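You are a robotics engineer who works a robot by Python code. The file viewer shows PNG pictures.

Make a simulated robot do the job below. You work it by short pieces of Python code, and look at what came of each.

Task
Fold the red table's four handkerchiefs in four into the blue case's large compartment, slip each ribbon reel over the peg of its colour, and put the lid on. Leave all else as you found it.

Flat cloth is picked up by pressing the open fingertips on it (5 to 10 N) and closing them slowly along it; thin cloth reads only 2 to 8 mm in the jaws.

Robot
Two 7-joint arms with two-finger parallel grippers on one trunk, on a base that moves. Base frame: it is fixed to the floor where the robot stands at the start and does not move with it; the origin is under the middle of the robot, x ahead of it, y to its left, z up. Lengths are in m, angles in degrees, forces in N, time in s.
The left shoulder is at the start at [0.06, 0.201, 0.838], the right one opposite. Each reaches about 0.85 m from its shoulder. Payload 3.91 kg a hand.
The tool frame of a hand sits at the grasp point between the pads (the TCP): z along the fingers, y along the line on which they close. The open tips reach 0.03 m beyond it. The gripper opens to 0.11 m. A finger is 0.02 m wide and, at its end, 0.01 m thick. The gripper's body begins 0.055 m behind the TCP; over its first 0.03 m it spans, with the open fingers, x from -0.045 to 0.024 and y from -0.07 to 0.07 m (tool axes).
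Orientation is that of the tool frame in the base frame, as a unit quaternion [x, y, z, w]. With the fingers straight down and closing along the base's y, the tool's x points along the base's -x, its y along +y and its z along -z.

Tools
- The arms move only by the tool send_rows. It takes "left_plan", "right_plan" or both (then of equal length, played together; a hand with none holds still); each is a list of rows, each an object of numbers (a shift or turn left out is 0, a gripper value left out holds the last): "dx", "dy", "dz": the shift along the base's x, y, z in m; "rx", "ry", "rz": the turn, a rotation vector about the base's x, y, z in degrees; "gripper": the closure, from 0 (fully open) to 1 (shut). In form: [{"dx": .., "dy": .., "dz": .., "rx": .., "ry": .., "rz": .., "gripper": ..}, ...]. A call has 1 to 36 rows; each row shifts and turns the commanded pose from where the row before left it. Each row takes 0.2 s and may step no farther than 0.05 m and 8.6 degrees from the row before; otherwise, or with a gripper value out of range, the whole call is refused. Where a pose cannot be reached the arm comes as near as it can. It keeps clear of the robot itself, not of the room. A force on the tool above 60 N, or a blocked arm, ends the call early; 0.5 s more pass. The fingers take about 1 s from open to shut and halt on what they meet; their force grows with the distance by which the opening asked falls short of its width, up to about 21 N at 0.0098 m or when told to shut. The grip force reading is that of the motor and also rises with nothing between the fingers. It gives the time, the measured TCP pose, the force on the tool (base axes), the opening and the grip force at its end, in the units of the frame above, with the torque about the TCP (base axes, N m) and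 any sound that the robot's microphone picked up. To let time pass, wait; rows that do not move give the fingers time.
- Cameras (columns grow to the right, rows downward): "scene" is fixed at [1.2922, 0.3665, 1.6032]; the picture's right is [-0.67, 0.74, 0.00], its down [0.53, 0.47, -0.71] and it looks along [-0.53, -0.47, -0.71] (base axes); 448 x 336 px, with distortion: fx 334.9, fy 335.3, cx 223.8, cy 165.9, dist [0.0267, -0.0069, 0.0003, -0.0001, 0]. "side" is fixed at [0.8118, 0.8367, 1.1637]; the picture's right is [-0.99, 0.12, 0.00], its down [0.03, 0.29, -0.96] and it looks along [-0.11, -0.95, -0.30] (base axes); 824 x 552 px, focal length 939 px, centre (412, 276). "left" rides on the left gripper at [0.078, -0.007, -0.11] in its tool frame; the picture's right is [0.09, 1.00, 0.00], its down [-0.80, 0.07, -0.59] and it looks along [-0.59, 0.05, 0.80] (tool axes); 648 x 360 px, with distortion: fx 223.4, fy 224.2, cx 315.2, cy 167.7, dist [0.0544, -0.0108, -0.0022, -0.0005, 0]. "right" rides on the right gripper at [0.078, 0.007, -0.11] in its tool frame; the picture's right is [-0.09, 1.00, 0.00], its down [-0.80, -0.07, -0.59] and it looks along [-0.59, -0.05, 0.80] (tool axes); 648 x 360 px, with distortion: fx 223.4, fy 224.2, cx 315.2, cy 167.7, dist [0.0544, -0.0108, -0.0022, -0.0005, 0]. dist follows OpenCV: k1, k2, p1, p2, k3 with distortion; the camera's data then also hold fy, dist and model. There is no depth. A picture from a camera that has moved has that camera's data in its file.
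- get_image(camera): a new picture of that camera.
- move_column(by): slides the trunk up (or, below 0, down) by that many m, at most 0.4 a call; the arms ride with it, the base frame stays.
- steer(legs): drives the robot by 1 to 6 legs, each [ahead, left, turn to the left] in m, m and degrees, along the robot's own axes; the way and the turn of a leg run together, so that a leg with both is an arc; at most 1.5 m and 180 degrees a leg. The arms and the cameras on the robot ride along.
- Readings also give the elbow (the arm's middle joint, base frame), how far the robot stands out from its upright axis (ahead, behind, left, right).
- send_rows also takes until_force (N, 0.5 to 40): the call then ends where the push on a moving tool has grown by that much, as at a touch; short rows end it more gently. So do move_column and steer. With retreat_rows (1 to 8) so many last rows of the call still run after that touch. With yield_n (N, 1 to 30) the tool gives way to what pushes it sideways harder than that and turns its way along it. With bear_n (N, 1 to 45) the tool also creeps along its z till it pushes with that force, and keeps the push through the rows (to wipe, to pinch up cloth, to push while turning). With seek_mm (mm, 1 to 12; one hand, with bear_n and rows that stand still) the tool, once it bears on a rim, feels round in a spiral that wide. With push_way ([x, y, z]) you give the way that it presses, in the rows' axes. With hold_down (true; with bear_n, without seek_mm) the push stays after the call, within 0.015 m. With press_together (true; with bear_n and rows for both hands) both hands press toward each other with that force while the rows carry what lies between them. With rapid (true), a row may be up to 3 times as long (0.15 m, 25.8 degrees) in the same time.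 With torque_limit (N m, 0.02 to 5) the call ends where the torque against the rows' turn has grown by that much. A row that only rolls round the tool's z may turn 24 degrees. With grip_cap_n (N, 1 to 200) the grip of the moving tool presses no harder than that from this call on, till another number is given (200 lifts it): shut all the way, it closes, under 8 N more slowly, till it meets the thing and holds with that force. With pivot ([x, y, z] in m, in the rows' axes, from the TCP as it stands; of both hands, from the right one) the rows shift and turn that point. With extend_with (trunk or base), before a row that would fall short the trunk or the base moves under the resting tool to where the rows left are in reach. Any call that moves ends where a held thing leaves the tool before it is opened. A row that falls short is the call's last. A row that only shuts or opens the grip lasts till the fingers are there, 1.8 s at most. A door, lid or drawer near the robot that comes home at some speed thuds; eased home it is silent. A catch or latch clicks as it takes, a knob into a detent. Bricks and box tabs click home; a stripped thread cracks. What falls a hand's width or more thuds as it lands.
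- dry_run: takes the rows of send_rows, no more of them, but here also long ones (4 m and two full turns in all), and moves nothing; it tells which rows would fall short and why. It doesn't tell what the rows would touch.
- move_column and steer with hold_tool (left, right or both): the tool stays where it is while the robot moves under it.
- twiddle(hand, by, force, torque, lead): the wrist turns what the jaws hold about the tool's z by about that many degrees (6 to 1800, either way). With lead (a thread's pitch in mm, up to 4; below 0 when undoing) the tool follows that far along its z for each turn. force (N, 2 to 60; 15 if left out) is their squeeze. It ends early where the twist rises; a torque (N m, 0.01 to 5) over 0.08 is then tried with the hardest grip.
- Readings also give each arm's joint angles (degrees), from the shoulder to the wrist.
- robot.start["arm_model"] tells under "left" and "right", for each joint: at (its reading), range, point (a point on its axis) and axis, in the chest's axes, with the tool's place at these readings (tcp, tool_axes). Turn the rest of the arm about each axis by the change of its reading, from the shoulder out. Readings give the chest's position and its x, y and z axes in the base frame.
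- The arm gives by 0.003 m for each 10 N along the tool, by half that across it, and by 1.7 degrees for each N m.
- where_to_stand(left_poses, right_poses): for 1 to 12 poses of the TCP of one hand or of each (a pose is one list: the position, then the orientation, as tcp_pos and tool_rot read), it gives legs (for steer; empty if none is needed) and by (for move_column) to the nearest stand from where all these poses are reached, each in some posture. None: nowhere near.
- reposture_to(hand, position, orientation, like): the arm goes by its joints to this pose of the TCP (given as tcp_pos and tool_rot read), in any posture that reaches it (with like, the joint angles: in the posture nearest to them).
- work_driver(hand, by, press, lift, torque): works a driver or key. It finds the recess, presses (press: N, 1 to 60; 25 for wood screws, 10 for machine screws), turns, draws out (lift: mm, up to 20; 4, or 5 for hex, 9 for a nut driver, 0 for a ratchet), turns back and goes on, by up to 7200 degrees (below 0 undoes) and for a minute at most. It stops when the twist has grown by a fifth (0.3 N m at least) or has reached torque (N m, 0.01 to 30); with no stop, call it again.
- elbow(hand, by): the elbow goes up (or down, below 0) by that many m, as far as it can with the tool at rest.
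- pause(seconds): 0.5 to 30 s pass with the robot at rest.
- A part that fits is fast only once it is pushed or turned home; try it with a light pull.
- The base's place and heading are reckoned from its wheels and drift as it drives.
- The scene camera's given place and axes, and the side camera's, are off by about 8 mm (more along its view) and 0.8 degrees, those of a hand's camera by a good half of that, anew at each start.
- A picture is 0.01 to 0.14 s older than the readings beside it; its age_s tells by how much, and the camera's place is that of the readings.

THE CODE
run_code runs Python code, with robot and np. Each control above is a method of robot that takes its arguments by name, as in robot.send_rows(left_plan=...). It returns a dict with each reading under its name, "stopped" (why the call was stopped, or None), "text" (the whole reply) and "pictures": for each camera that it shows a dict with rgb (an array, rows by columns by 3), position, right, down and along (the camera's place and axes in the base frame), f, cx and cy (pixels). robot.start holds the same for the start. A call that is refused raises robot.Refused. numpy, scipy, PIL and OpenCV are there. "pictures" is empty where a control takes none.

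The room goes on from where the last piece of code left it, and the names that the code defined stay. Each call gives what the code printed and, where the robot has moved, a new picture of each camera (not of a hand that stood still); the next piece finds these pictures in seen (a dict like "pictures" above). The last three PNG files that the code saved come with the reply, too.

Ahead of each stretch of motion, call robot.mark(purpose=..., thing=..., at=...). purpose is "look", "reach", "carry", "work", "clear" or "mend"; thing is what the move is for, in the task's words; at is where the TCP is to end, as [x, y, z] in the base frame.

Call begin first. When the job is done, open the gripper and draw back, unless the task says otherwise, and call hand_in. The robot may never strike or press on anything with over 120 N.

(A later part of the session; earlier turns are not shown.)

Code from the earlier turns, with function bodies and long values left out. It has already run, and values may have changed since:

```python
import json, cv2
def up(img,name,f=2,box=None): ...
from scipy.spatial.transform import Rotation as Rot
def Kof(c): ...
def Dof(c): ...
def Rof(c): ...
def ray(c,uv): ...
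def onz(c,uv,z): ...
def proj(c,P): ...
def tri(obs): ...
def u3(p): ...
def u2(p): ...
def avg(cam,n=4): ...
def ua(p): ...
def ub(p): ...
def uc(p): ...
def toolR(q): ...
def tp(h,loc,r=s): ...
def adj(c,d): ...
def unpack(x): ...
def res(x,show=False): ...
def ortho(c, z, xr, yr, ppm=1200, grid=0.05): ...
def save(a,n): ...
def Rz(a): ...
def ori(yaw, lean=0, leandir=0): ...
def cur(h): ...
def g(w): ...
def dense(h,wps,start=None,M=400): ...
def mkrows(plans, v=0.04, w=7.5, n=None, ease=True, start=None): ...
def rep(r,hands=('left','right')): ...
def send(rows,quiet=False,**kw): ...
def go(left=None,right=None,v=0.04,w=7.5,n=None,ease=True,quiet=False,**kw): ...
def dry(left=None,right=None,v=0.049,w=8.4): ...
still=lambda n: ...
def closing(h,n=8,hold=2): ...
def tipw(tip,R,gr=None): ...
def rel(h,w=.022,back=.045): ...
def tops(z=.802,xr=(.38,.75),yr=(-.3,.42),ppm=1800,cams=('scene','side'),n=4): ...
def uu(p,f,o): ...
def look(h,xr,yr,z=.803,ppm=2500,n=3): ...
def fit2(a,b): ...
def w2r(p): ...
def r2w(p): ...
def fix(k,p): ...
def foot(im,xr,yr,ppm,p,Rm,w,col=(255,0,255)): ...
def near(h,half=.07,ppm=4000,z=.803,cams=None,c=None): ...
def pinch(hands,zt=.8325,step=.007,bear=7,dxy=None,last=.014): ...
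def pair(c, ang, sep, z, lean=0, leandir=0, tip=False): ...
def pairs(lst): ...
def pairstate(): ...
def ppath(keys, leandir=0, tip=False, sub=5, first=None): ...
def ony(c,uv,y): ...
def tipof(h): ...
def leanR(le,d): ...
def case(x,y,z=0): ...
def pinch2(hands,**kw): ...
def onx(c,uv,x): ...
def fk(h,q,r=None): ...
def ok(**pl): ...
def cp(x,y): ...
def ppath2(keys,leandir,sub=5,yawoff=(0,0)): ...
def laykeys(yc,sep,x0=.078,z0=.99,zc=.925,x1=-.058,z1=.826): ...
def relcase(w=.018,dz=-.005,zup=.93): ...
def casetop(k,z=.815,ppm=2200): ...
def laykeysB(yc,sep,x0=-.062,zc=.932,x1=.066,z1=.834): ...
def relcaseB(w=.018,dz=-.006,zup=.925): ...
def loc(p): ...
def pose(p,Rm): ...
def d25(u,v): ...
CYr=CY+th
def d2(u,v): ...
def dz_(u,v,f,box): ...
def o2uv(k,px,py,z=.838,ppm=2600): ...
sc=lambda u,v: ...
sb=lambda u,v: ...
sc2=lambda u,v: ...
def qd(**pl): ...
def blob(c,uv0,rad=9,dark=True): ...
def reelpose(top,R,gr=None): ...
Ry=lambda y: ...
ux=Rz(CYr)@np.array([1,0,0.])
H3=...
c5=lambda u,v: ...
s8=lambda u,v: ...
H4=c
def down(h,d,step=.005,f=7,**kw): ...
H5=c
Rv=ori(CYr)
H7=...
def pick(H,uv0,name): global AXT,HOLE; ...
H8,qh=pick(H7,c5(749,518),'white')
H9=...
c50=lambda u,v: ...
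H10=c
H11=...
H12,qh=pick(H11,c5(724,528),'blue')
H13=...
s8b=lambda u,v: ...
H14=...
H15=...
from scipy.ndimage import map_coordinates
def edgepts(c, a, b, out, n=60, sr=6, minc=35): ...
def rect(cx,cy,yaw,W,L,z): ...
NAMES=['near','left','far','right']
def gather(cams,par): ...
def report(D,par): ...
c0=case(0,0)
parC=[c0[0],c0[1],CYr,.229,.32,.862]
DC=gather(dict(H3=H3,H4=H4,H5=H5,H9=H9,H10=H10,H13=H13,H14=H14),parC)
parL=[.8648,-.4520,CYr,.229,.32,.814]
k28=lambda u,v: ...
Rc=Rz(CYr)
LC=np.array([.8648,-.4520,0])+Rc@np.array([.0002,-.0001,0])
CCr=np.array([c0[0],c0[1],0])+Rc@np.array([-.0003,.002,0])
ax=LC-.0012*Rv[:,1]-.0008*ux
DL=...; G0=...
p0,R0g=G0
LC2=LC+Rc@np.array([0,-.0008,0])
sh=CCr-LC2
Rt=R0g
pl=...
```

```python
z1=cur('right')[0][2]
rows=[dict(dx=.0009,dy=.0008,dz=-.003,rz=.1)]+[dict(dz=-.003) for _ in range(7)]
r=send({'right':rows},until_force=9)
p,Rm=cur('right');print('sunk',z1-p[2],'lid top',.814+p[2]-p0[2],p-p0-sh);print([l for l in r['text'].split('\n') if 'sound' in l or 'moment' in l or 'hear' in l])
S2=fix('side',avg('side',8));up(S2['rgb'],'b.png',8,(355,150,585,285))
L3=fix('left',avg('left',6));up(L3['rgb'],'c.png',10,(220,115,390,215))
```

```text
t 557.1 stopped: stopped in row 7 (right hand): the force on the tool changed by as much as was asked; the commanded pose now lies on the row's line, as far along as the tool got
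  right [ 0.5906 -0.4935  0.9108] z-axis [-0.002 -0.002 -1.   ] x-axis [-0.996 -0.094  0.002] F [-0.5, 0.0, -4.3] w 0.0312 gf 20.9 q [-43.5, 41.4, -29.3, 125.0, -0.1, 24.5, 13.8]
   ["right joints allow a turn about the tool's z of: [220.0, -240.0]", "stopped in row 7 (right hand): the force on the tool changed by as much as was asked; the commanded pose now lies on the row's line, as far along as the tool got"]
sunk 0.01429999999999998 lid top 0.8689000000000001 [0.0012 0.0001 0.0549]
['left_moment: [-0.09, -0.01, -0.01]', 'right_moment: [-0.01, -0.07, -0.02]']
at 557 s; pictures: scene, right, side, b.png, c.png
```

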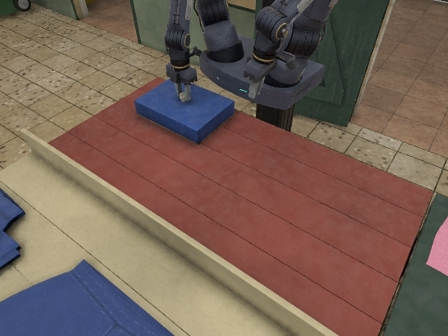

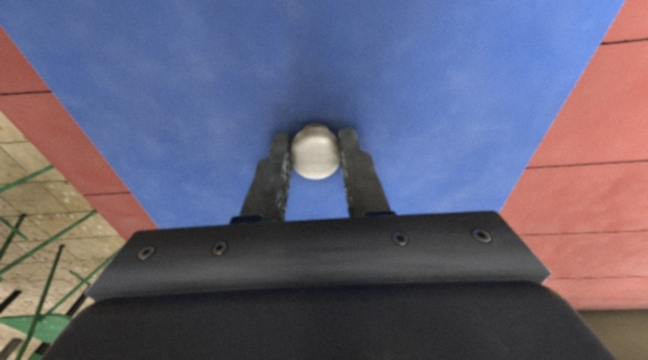

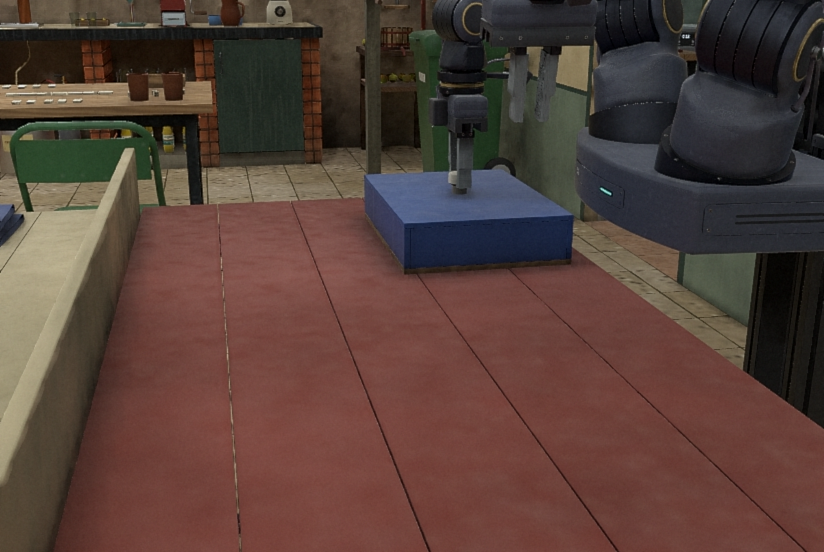

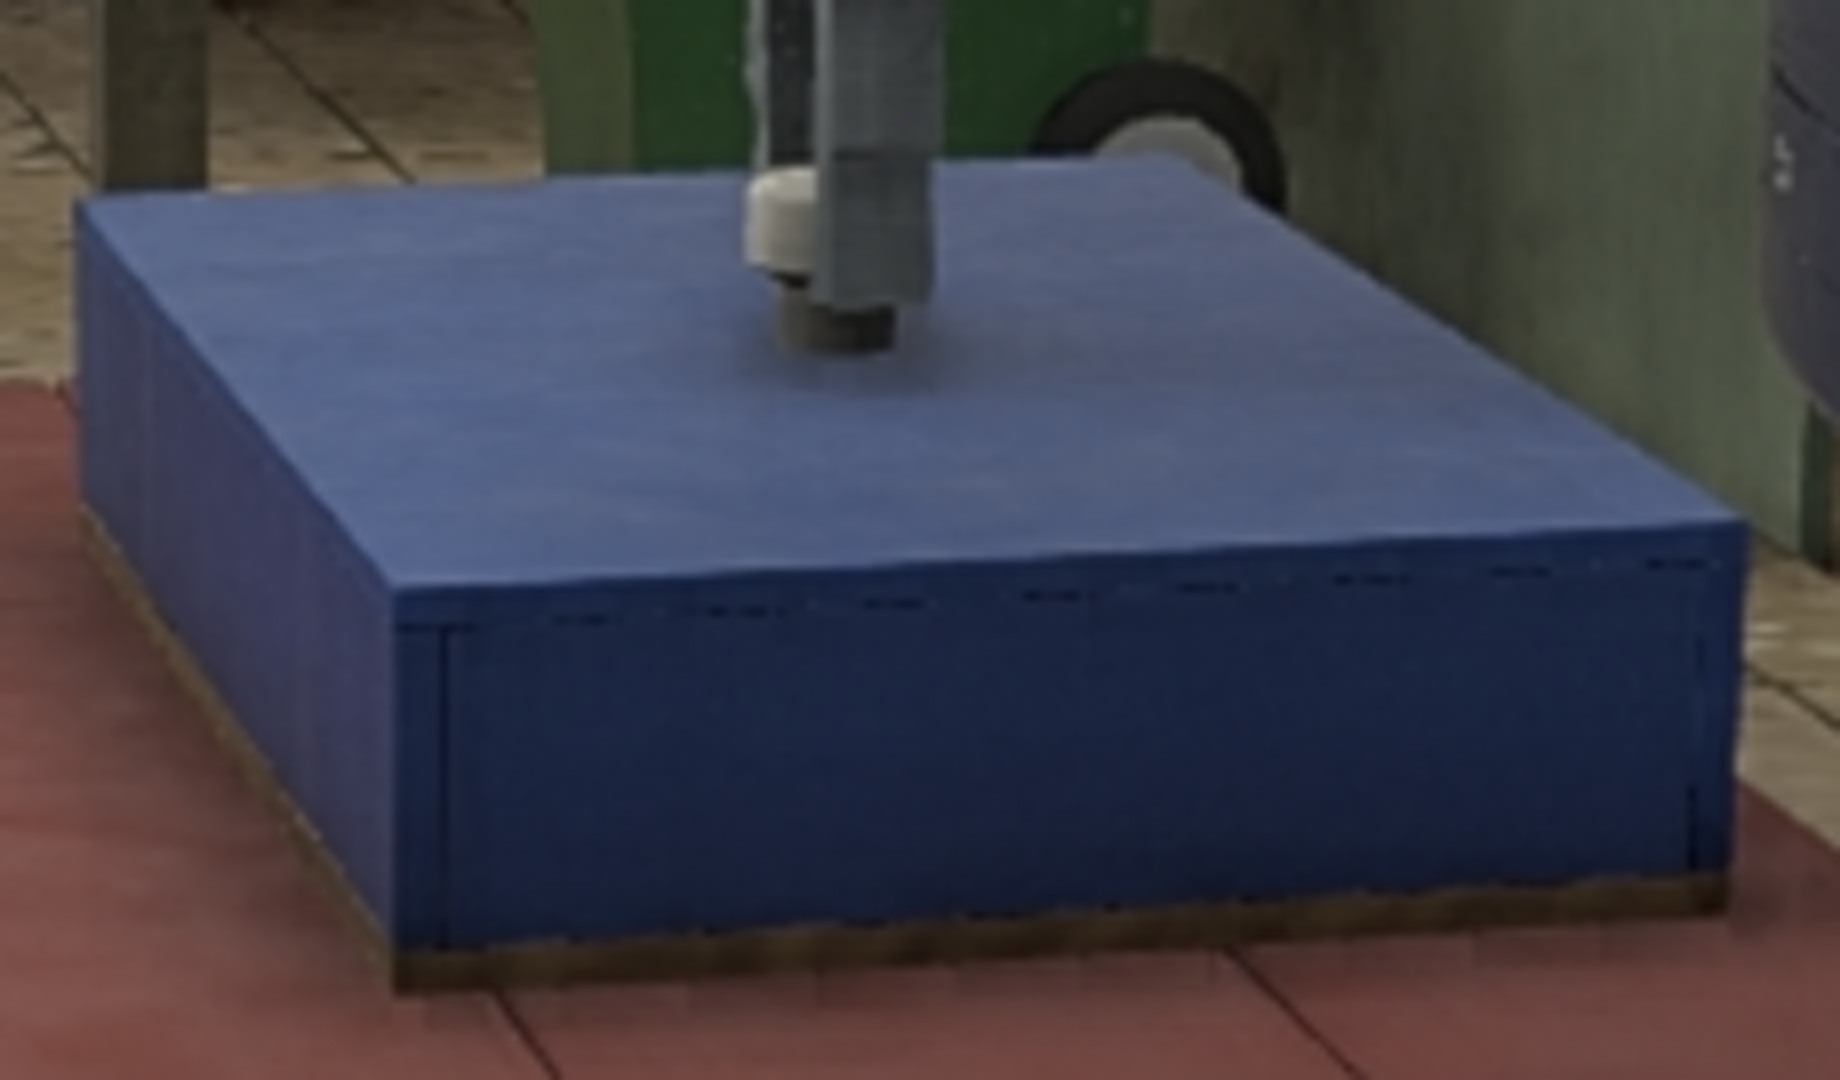

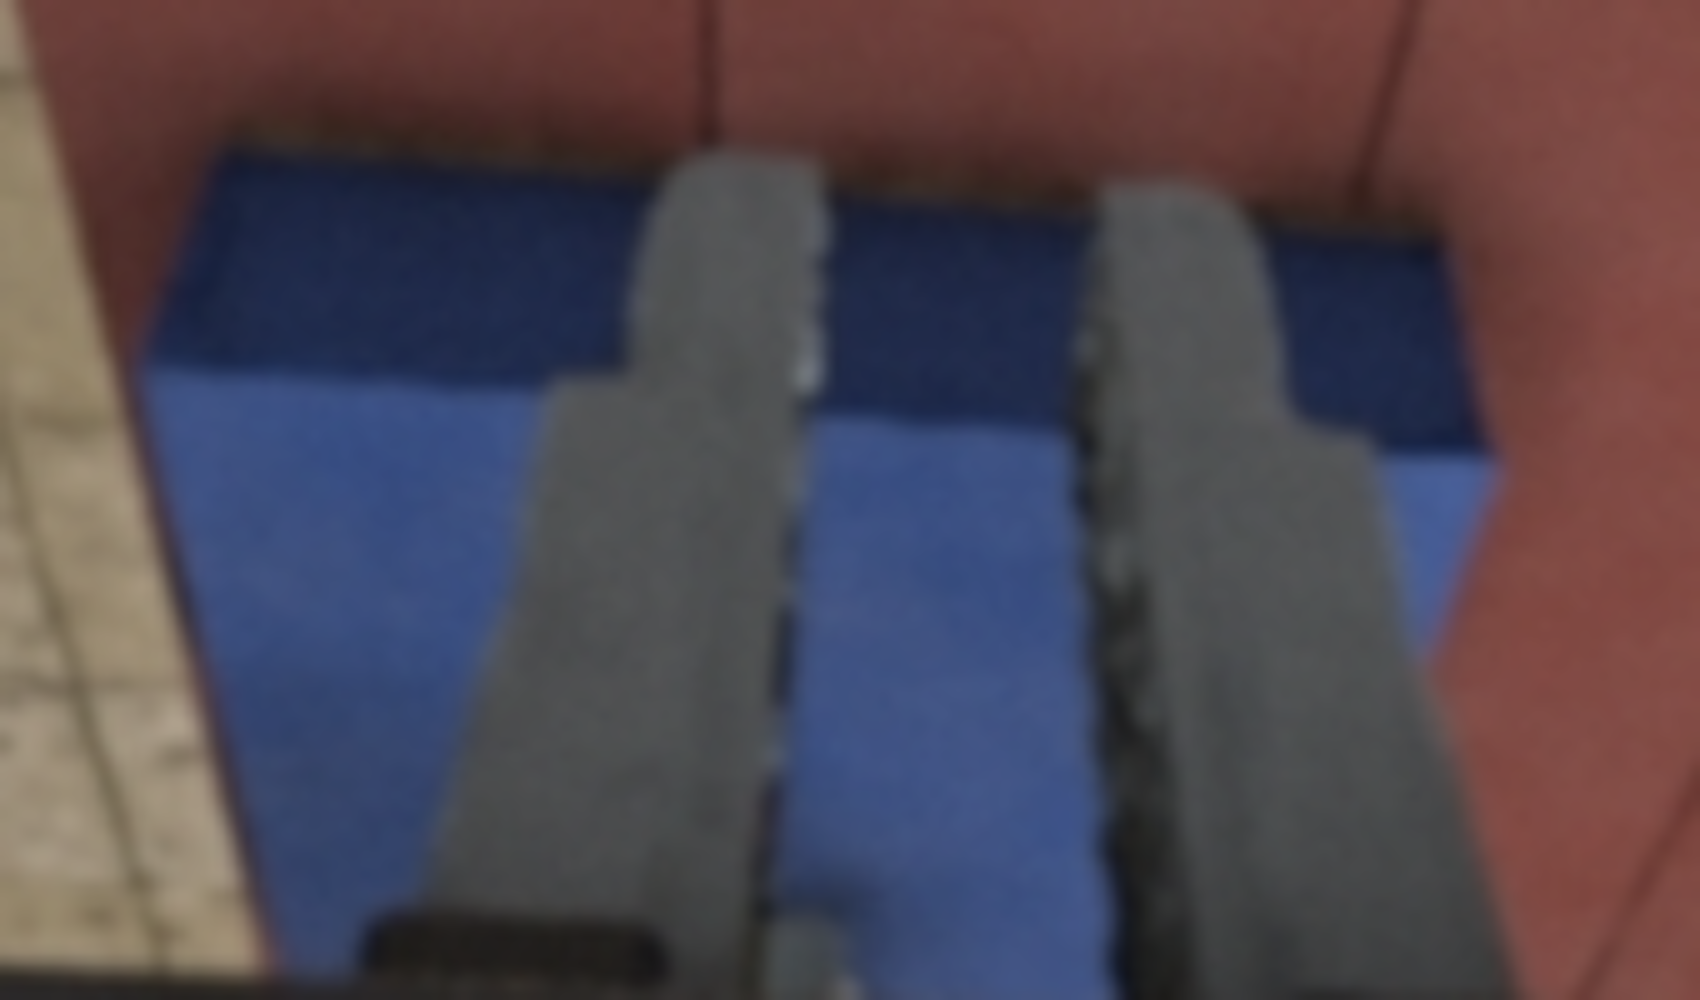

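```python
p,Rm=cur('right');z2=p[2]
robot.mark(purpose='work',thing='lid',at=[float(p[0]),float(p[1]),float(p[2]-.002)])
r=send({'right':[dict(dz=-.002),dict(dz=-.002),dict(dz=-.002),dict(),dict()]})
print(z2-cur('right')[0][2]);print([l for l in r['text'].split('\n') if 'sound' in l or 'moment' in l or 'hear' in l or 'click' in l])
S3=fix('side',avg('side',8));up(S3['rgb'],'b.png',8,(355,150,585,285))
```

```text
t 558.1 stopped: None
  right [ 0.5907 -0.4935  0.9106] z-axis [-0.002 -0.002 -1.   ] x-axis [-0.996 -0.094  0.002] F [-2.3, -1.1, 13.8] w 0.0312 gf 20.5 q [-43.3, 41.5, -29.2, 124.8, -0.1, 24.4, 13.7]
   ["right joints allow a turn about the tool's z of: [220.0, -240.0]"]
0.000200000000000089
['left_moment: [-0.08, 0.0, -0.01]', 'right_moment: [-0.03, 0.0, -0.02]']
at 558 s; pictures: scene, side, b.png
```

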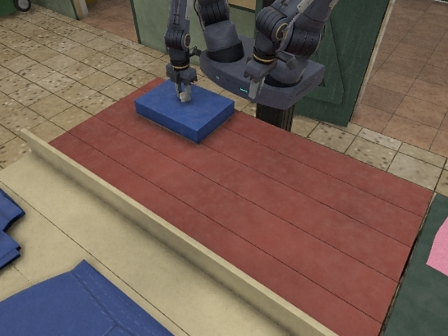

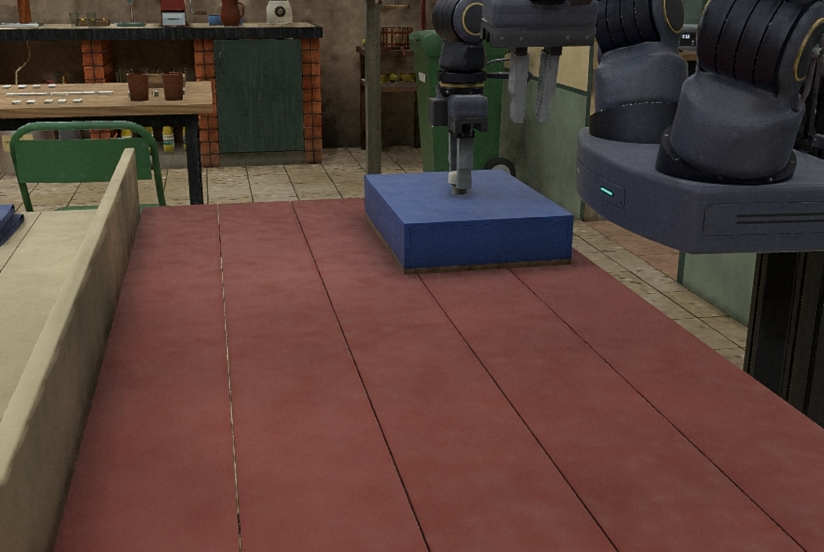

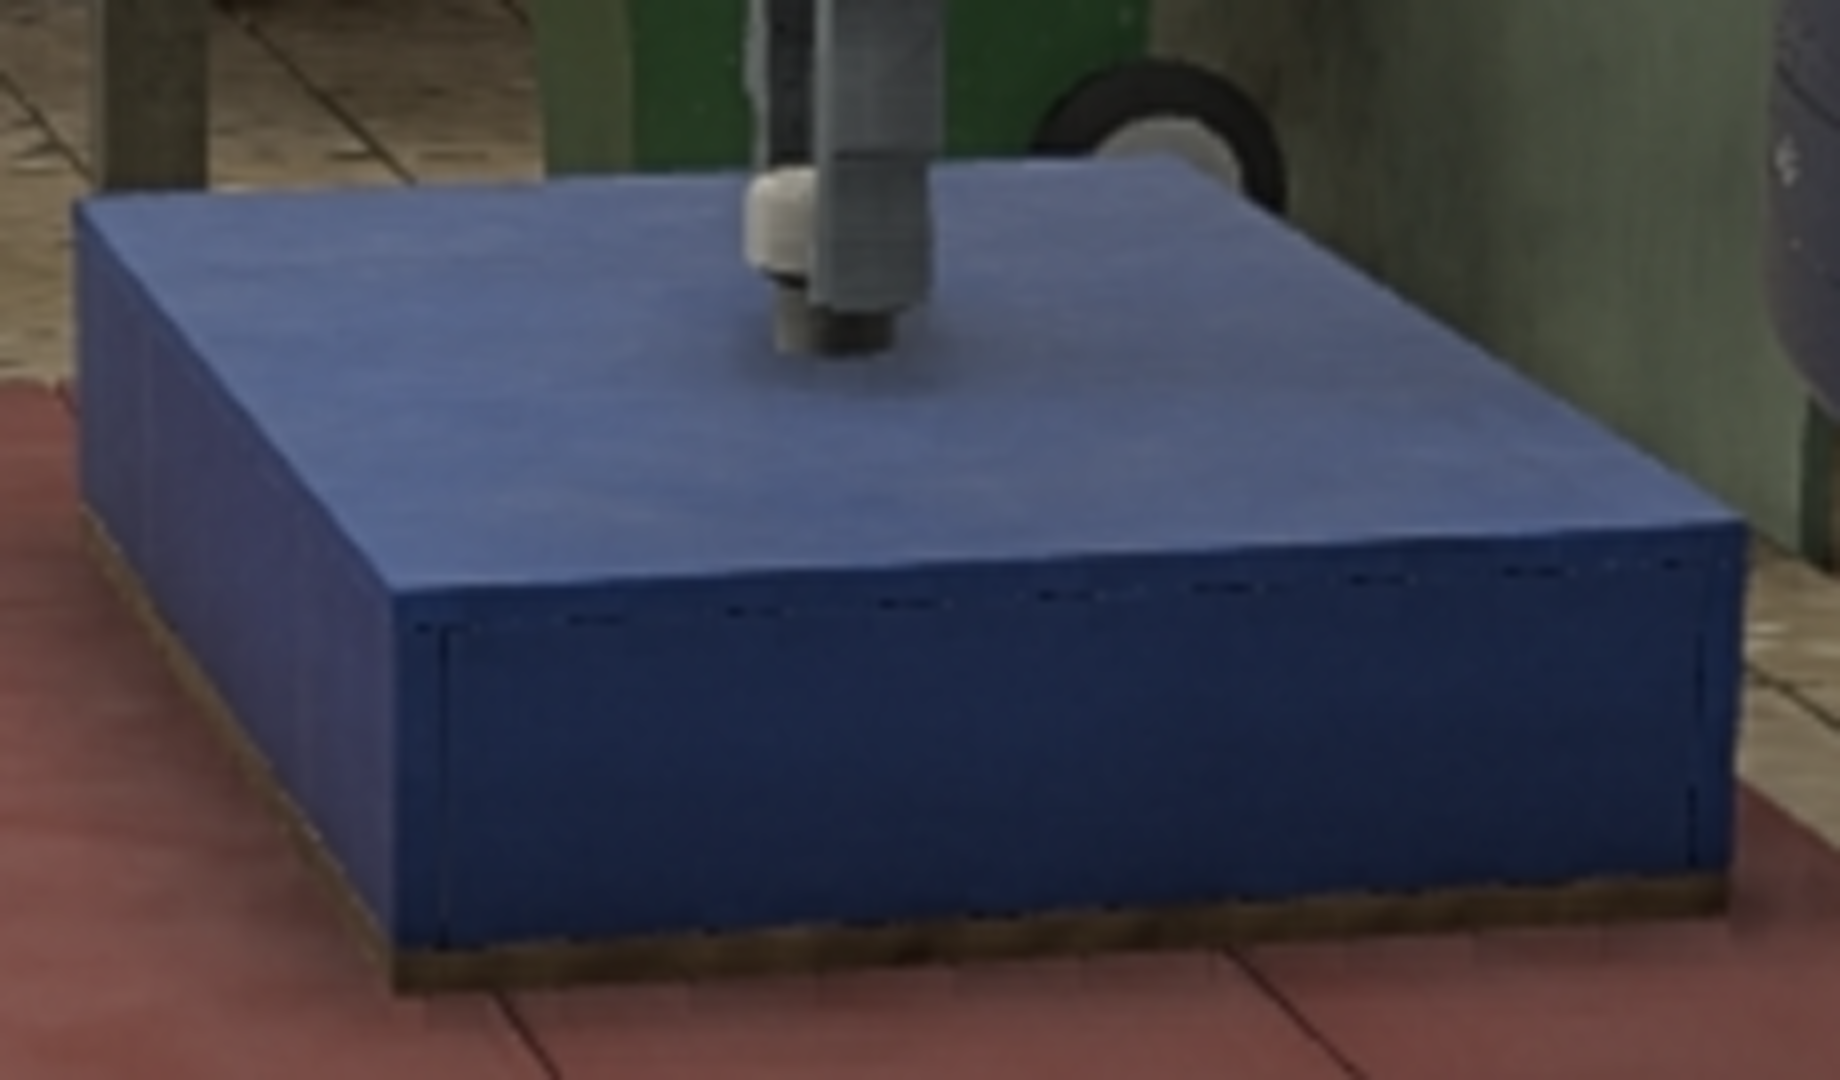

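```python
p,Rm=cur('right')
endp=np.array([.60,-.56,1.06])
if ok(right=[(p+np.array([0,0,.05]),Rm,None),(endp,Rm,None)]):
    robot.mark(purpose='clear',thing='lid',at=list(map(float,endp)))
    r=send({'right':[dict(dz=.004),dict(gripper=g(.056))]})
    p,Rm=cur('right')
    r=go(right=[(p+np.array([0,0,.045]),Rm,g(.07)),(p+np.array([.003,-.02,.10]),Rm,g(.085)),(endp,Rm,g(.095))],v=.035)
S4=fix('side',avg('side',8));up(S4['rgb'],'a.png',8,(355,150,585,285))
Sc=fix('scene',avg('scene',6));up(Sc['rgb'],'b.png',3)
s0=robot.start['pictures']
save(np.concatenate([cv2.resize(s0['scene']['rgb'],None,fx=2,fy=2,interpolation=cv2.INTER_CUBIC),cv2.resize(Sc['rgb'],None,fx=2,fy=2,interpolation=cv2.INTER_CUBIC)],1),'b.png')
save(np.concatenate([s0['side']['rgb'],S4['rgb']],1),'c.png')
```

```text
every row is in reach
t 559.2 stopped: None
  right [ 0.5908 -0.493   0.9086] z-axis [-0.002 -0.002 -1.   ] x-axis [-0.996 -0.094  0.002] F [-0.3, 0.1, -0.2] w 0.0564 gf 0.1 q [-43.2, 41.8, -29.1, 124.9, 0.0, 24.1, 13.7]
   ["right joints allow a turn about the tool's z of: [220.0, -240.0]"]
t 561.6 stopped: None
  right [ 0.5998 -0.5601  1.0595] z-axis [-0.002 -0.    -1.   ] x-axis [-0.996 -0.092  0.002] F [-0.2, 0.1, -0.3] w 0.0933 gf 0.2 q [-52.1, 13.9, -40.8, 118.3, -12.8, 56.0, 13.8]
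   ["right joints allow a turn about the tool's z of: [240.0, -190.0]"]
at 562 s; pictures: scene, right, side, a.png, b.png, c.png
```

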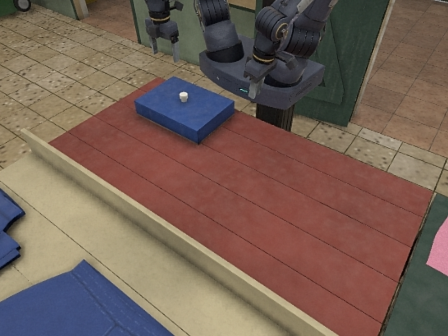

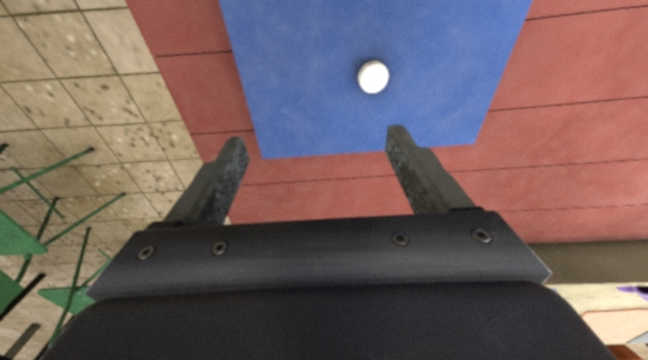

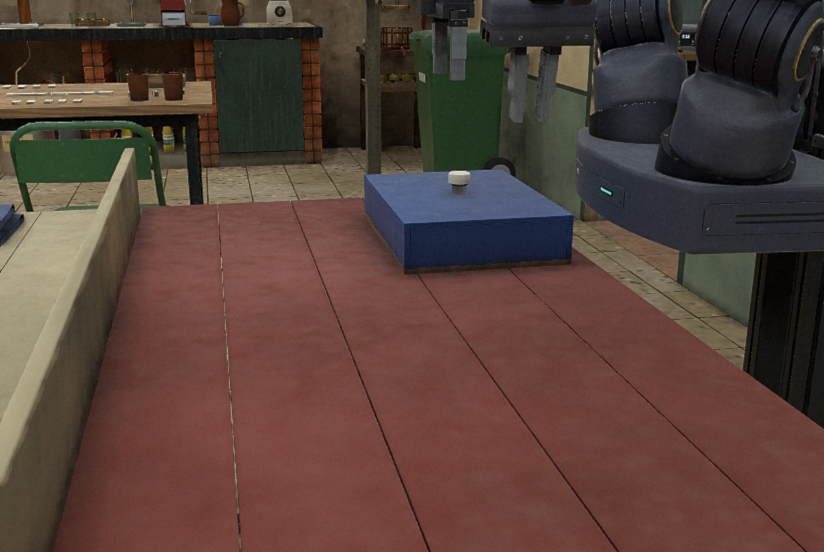

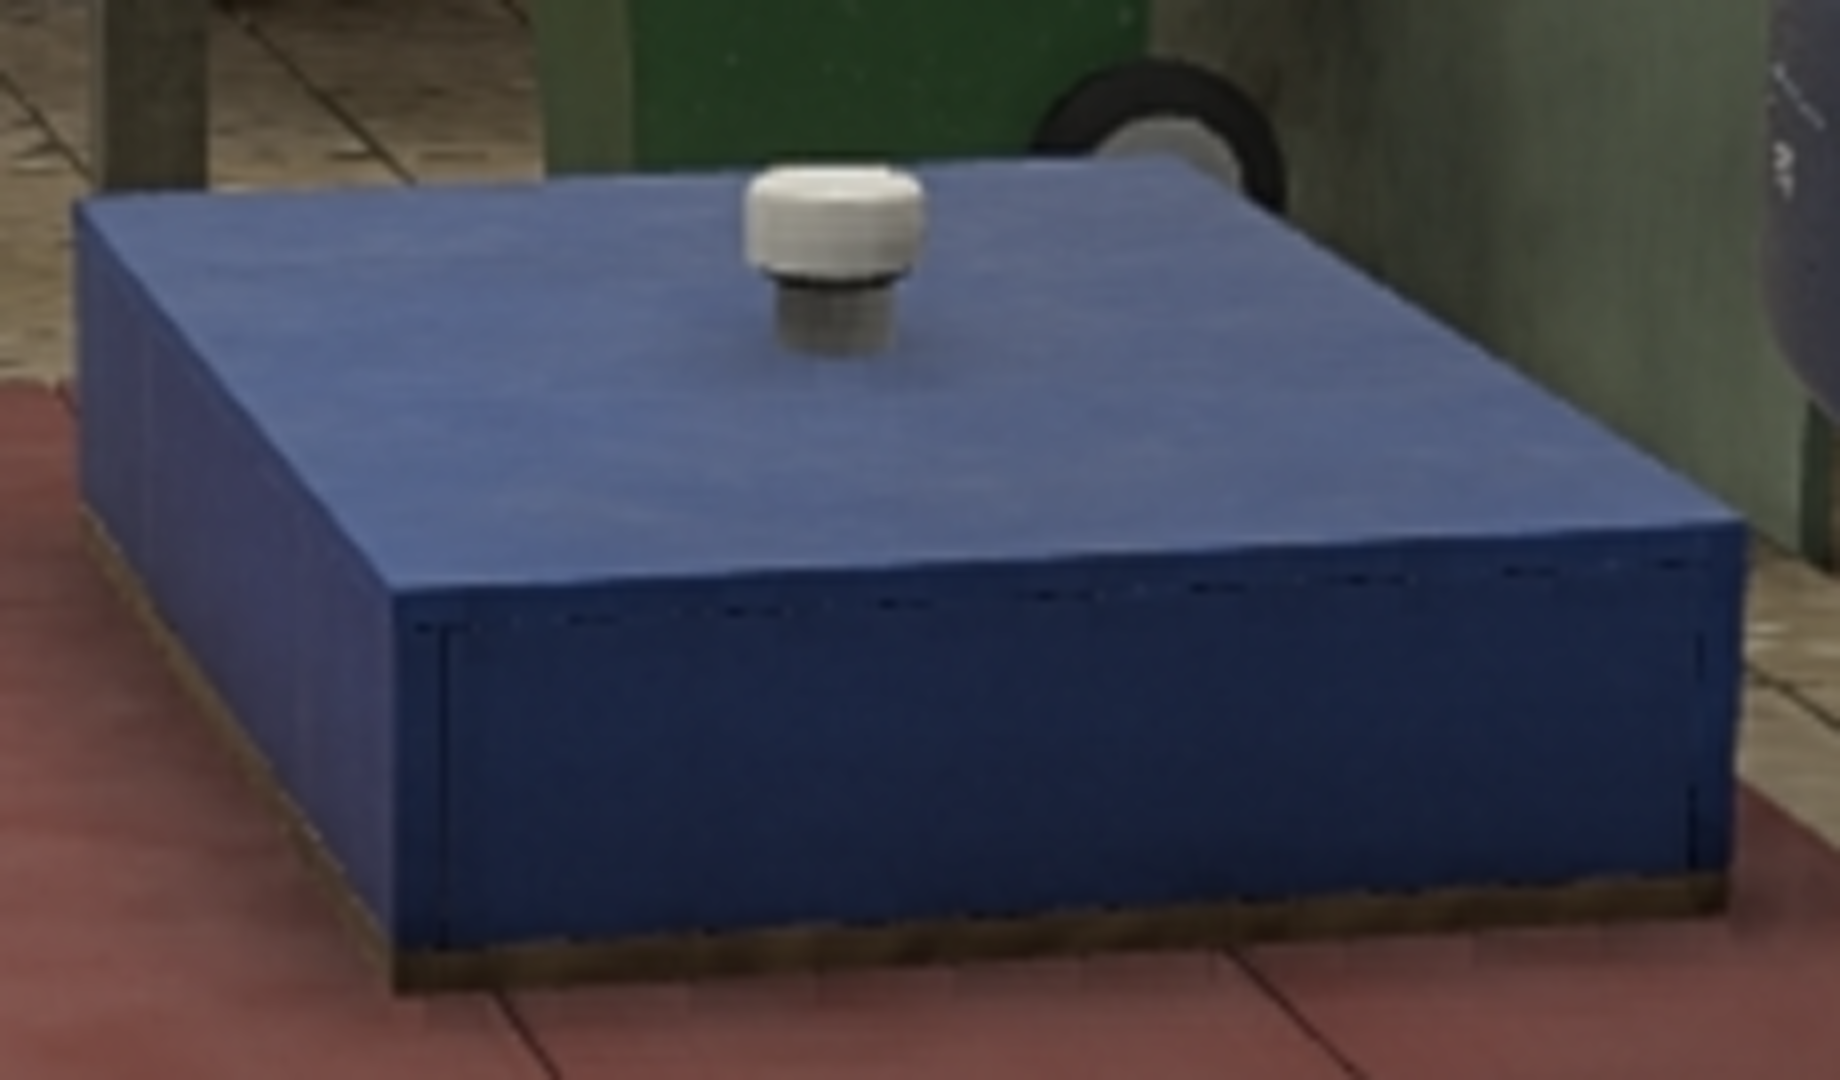

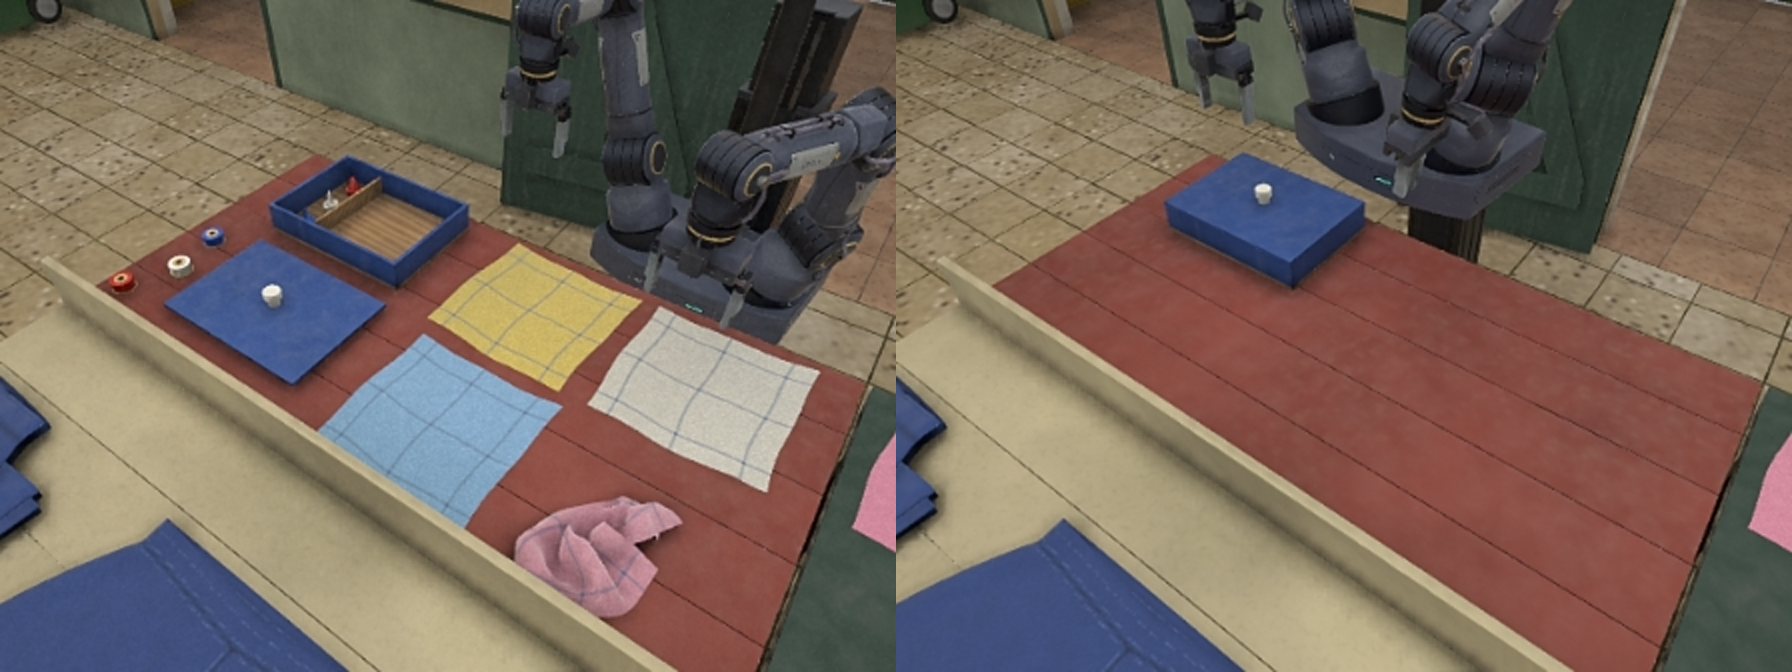

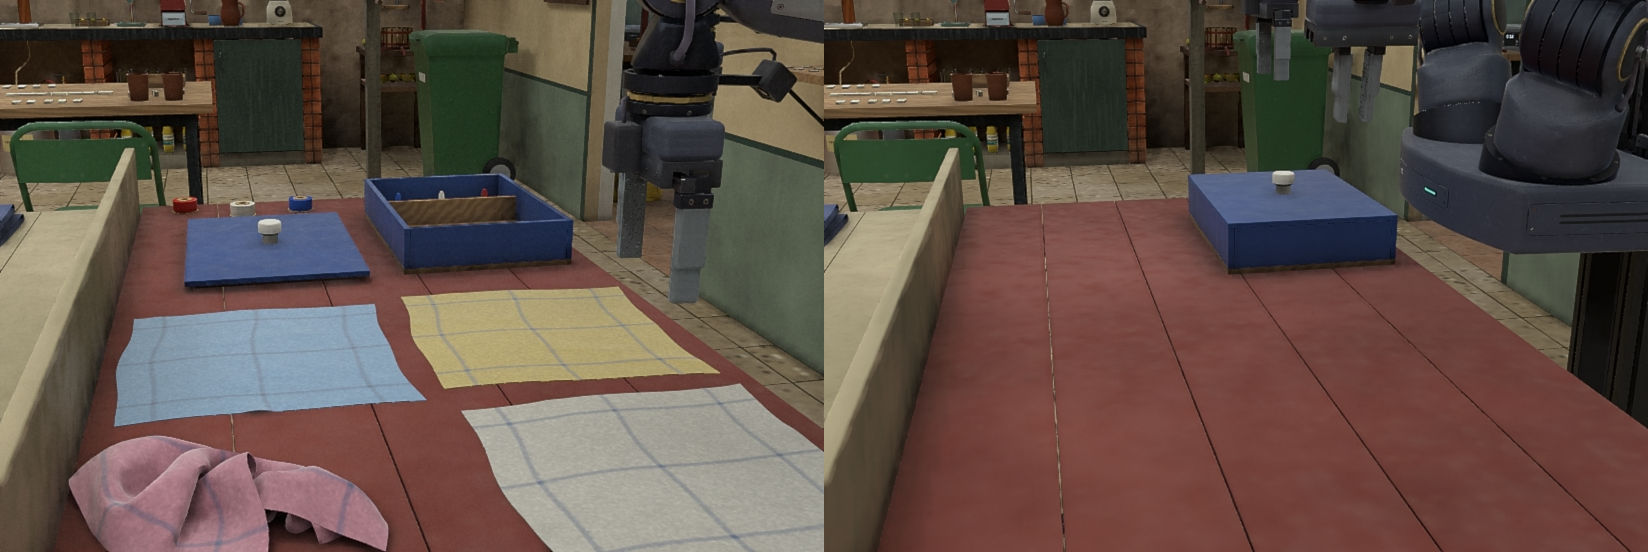

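```python
p,_=cur('left')
robot.mark(purpose='clear',thing='blue case',at=list(map(float,p)))
r=send({'left':[dict(gripper=g(.095))]})
```

```text
t 563.2 stopped: None
  left [ 0.5696 -0.1701  1.0499] z-axis [ 0.011 -0.171 -0.985] x-axis [-0.093  0.981 -0.172] F [-0.3, 0.9, -0.3] w 0.0951 gf 0.1 q [41.8, 1.6, 41.7, 125.1, -14.0, 53.8, -76.3]
   ["left joints allow a turn about the tool's z of: [90.0, -240.0]"]
at 563 s; pictures: scene, left, side
```

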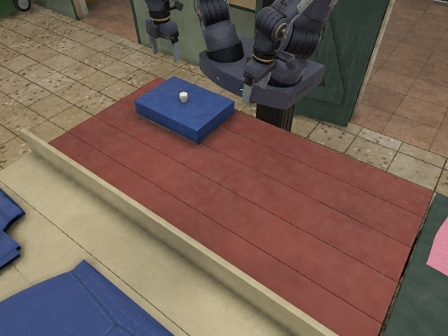

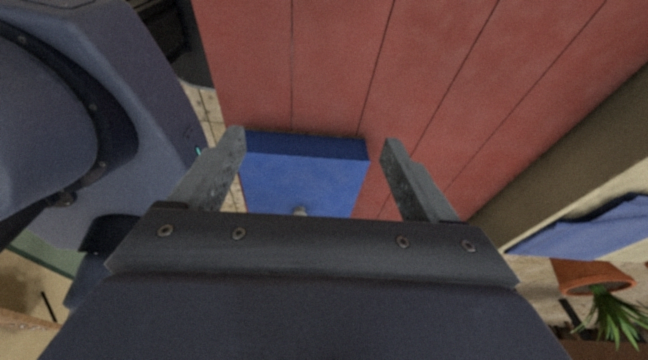

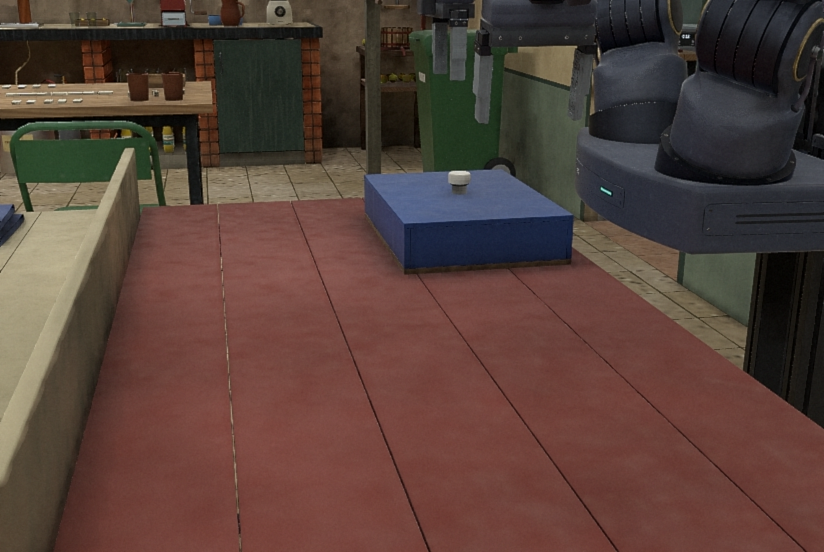

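Request:
hand_in()

```text
Handed in.
```

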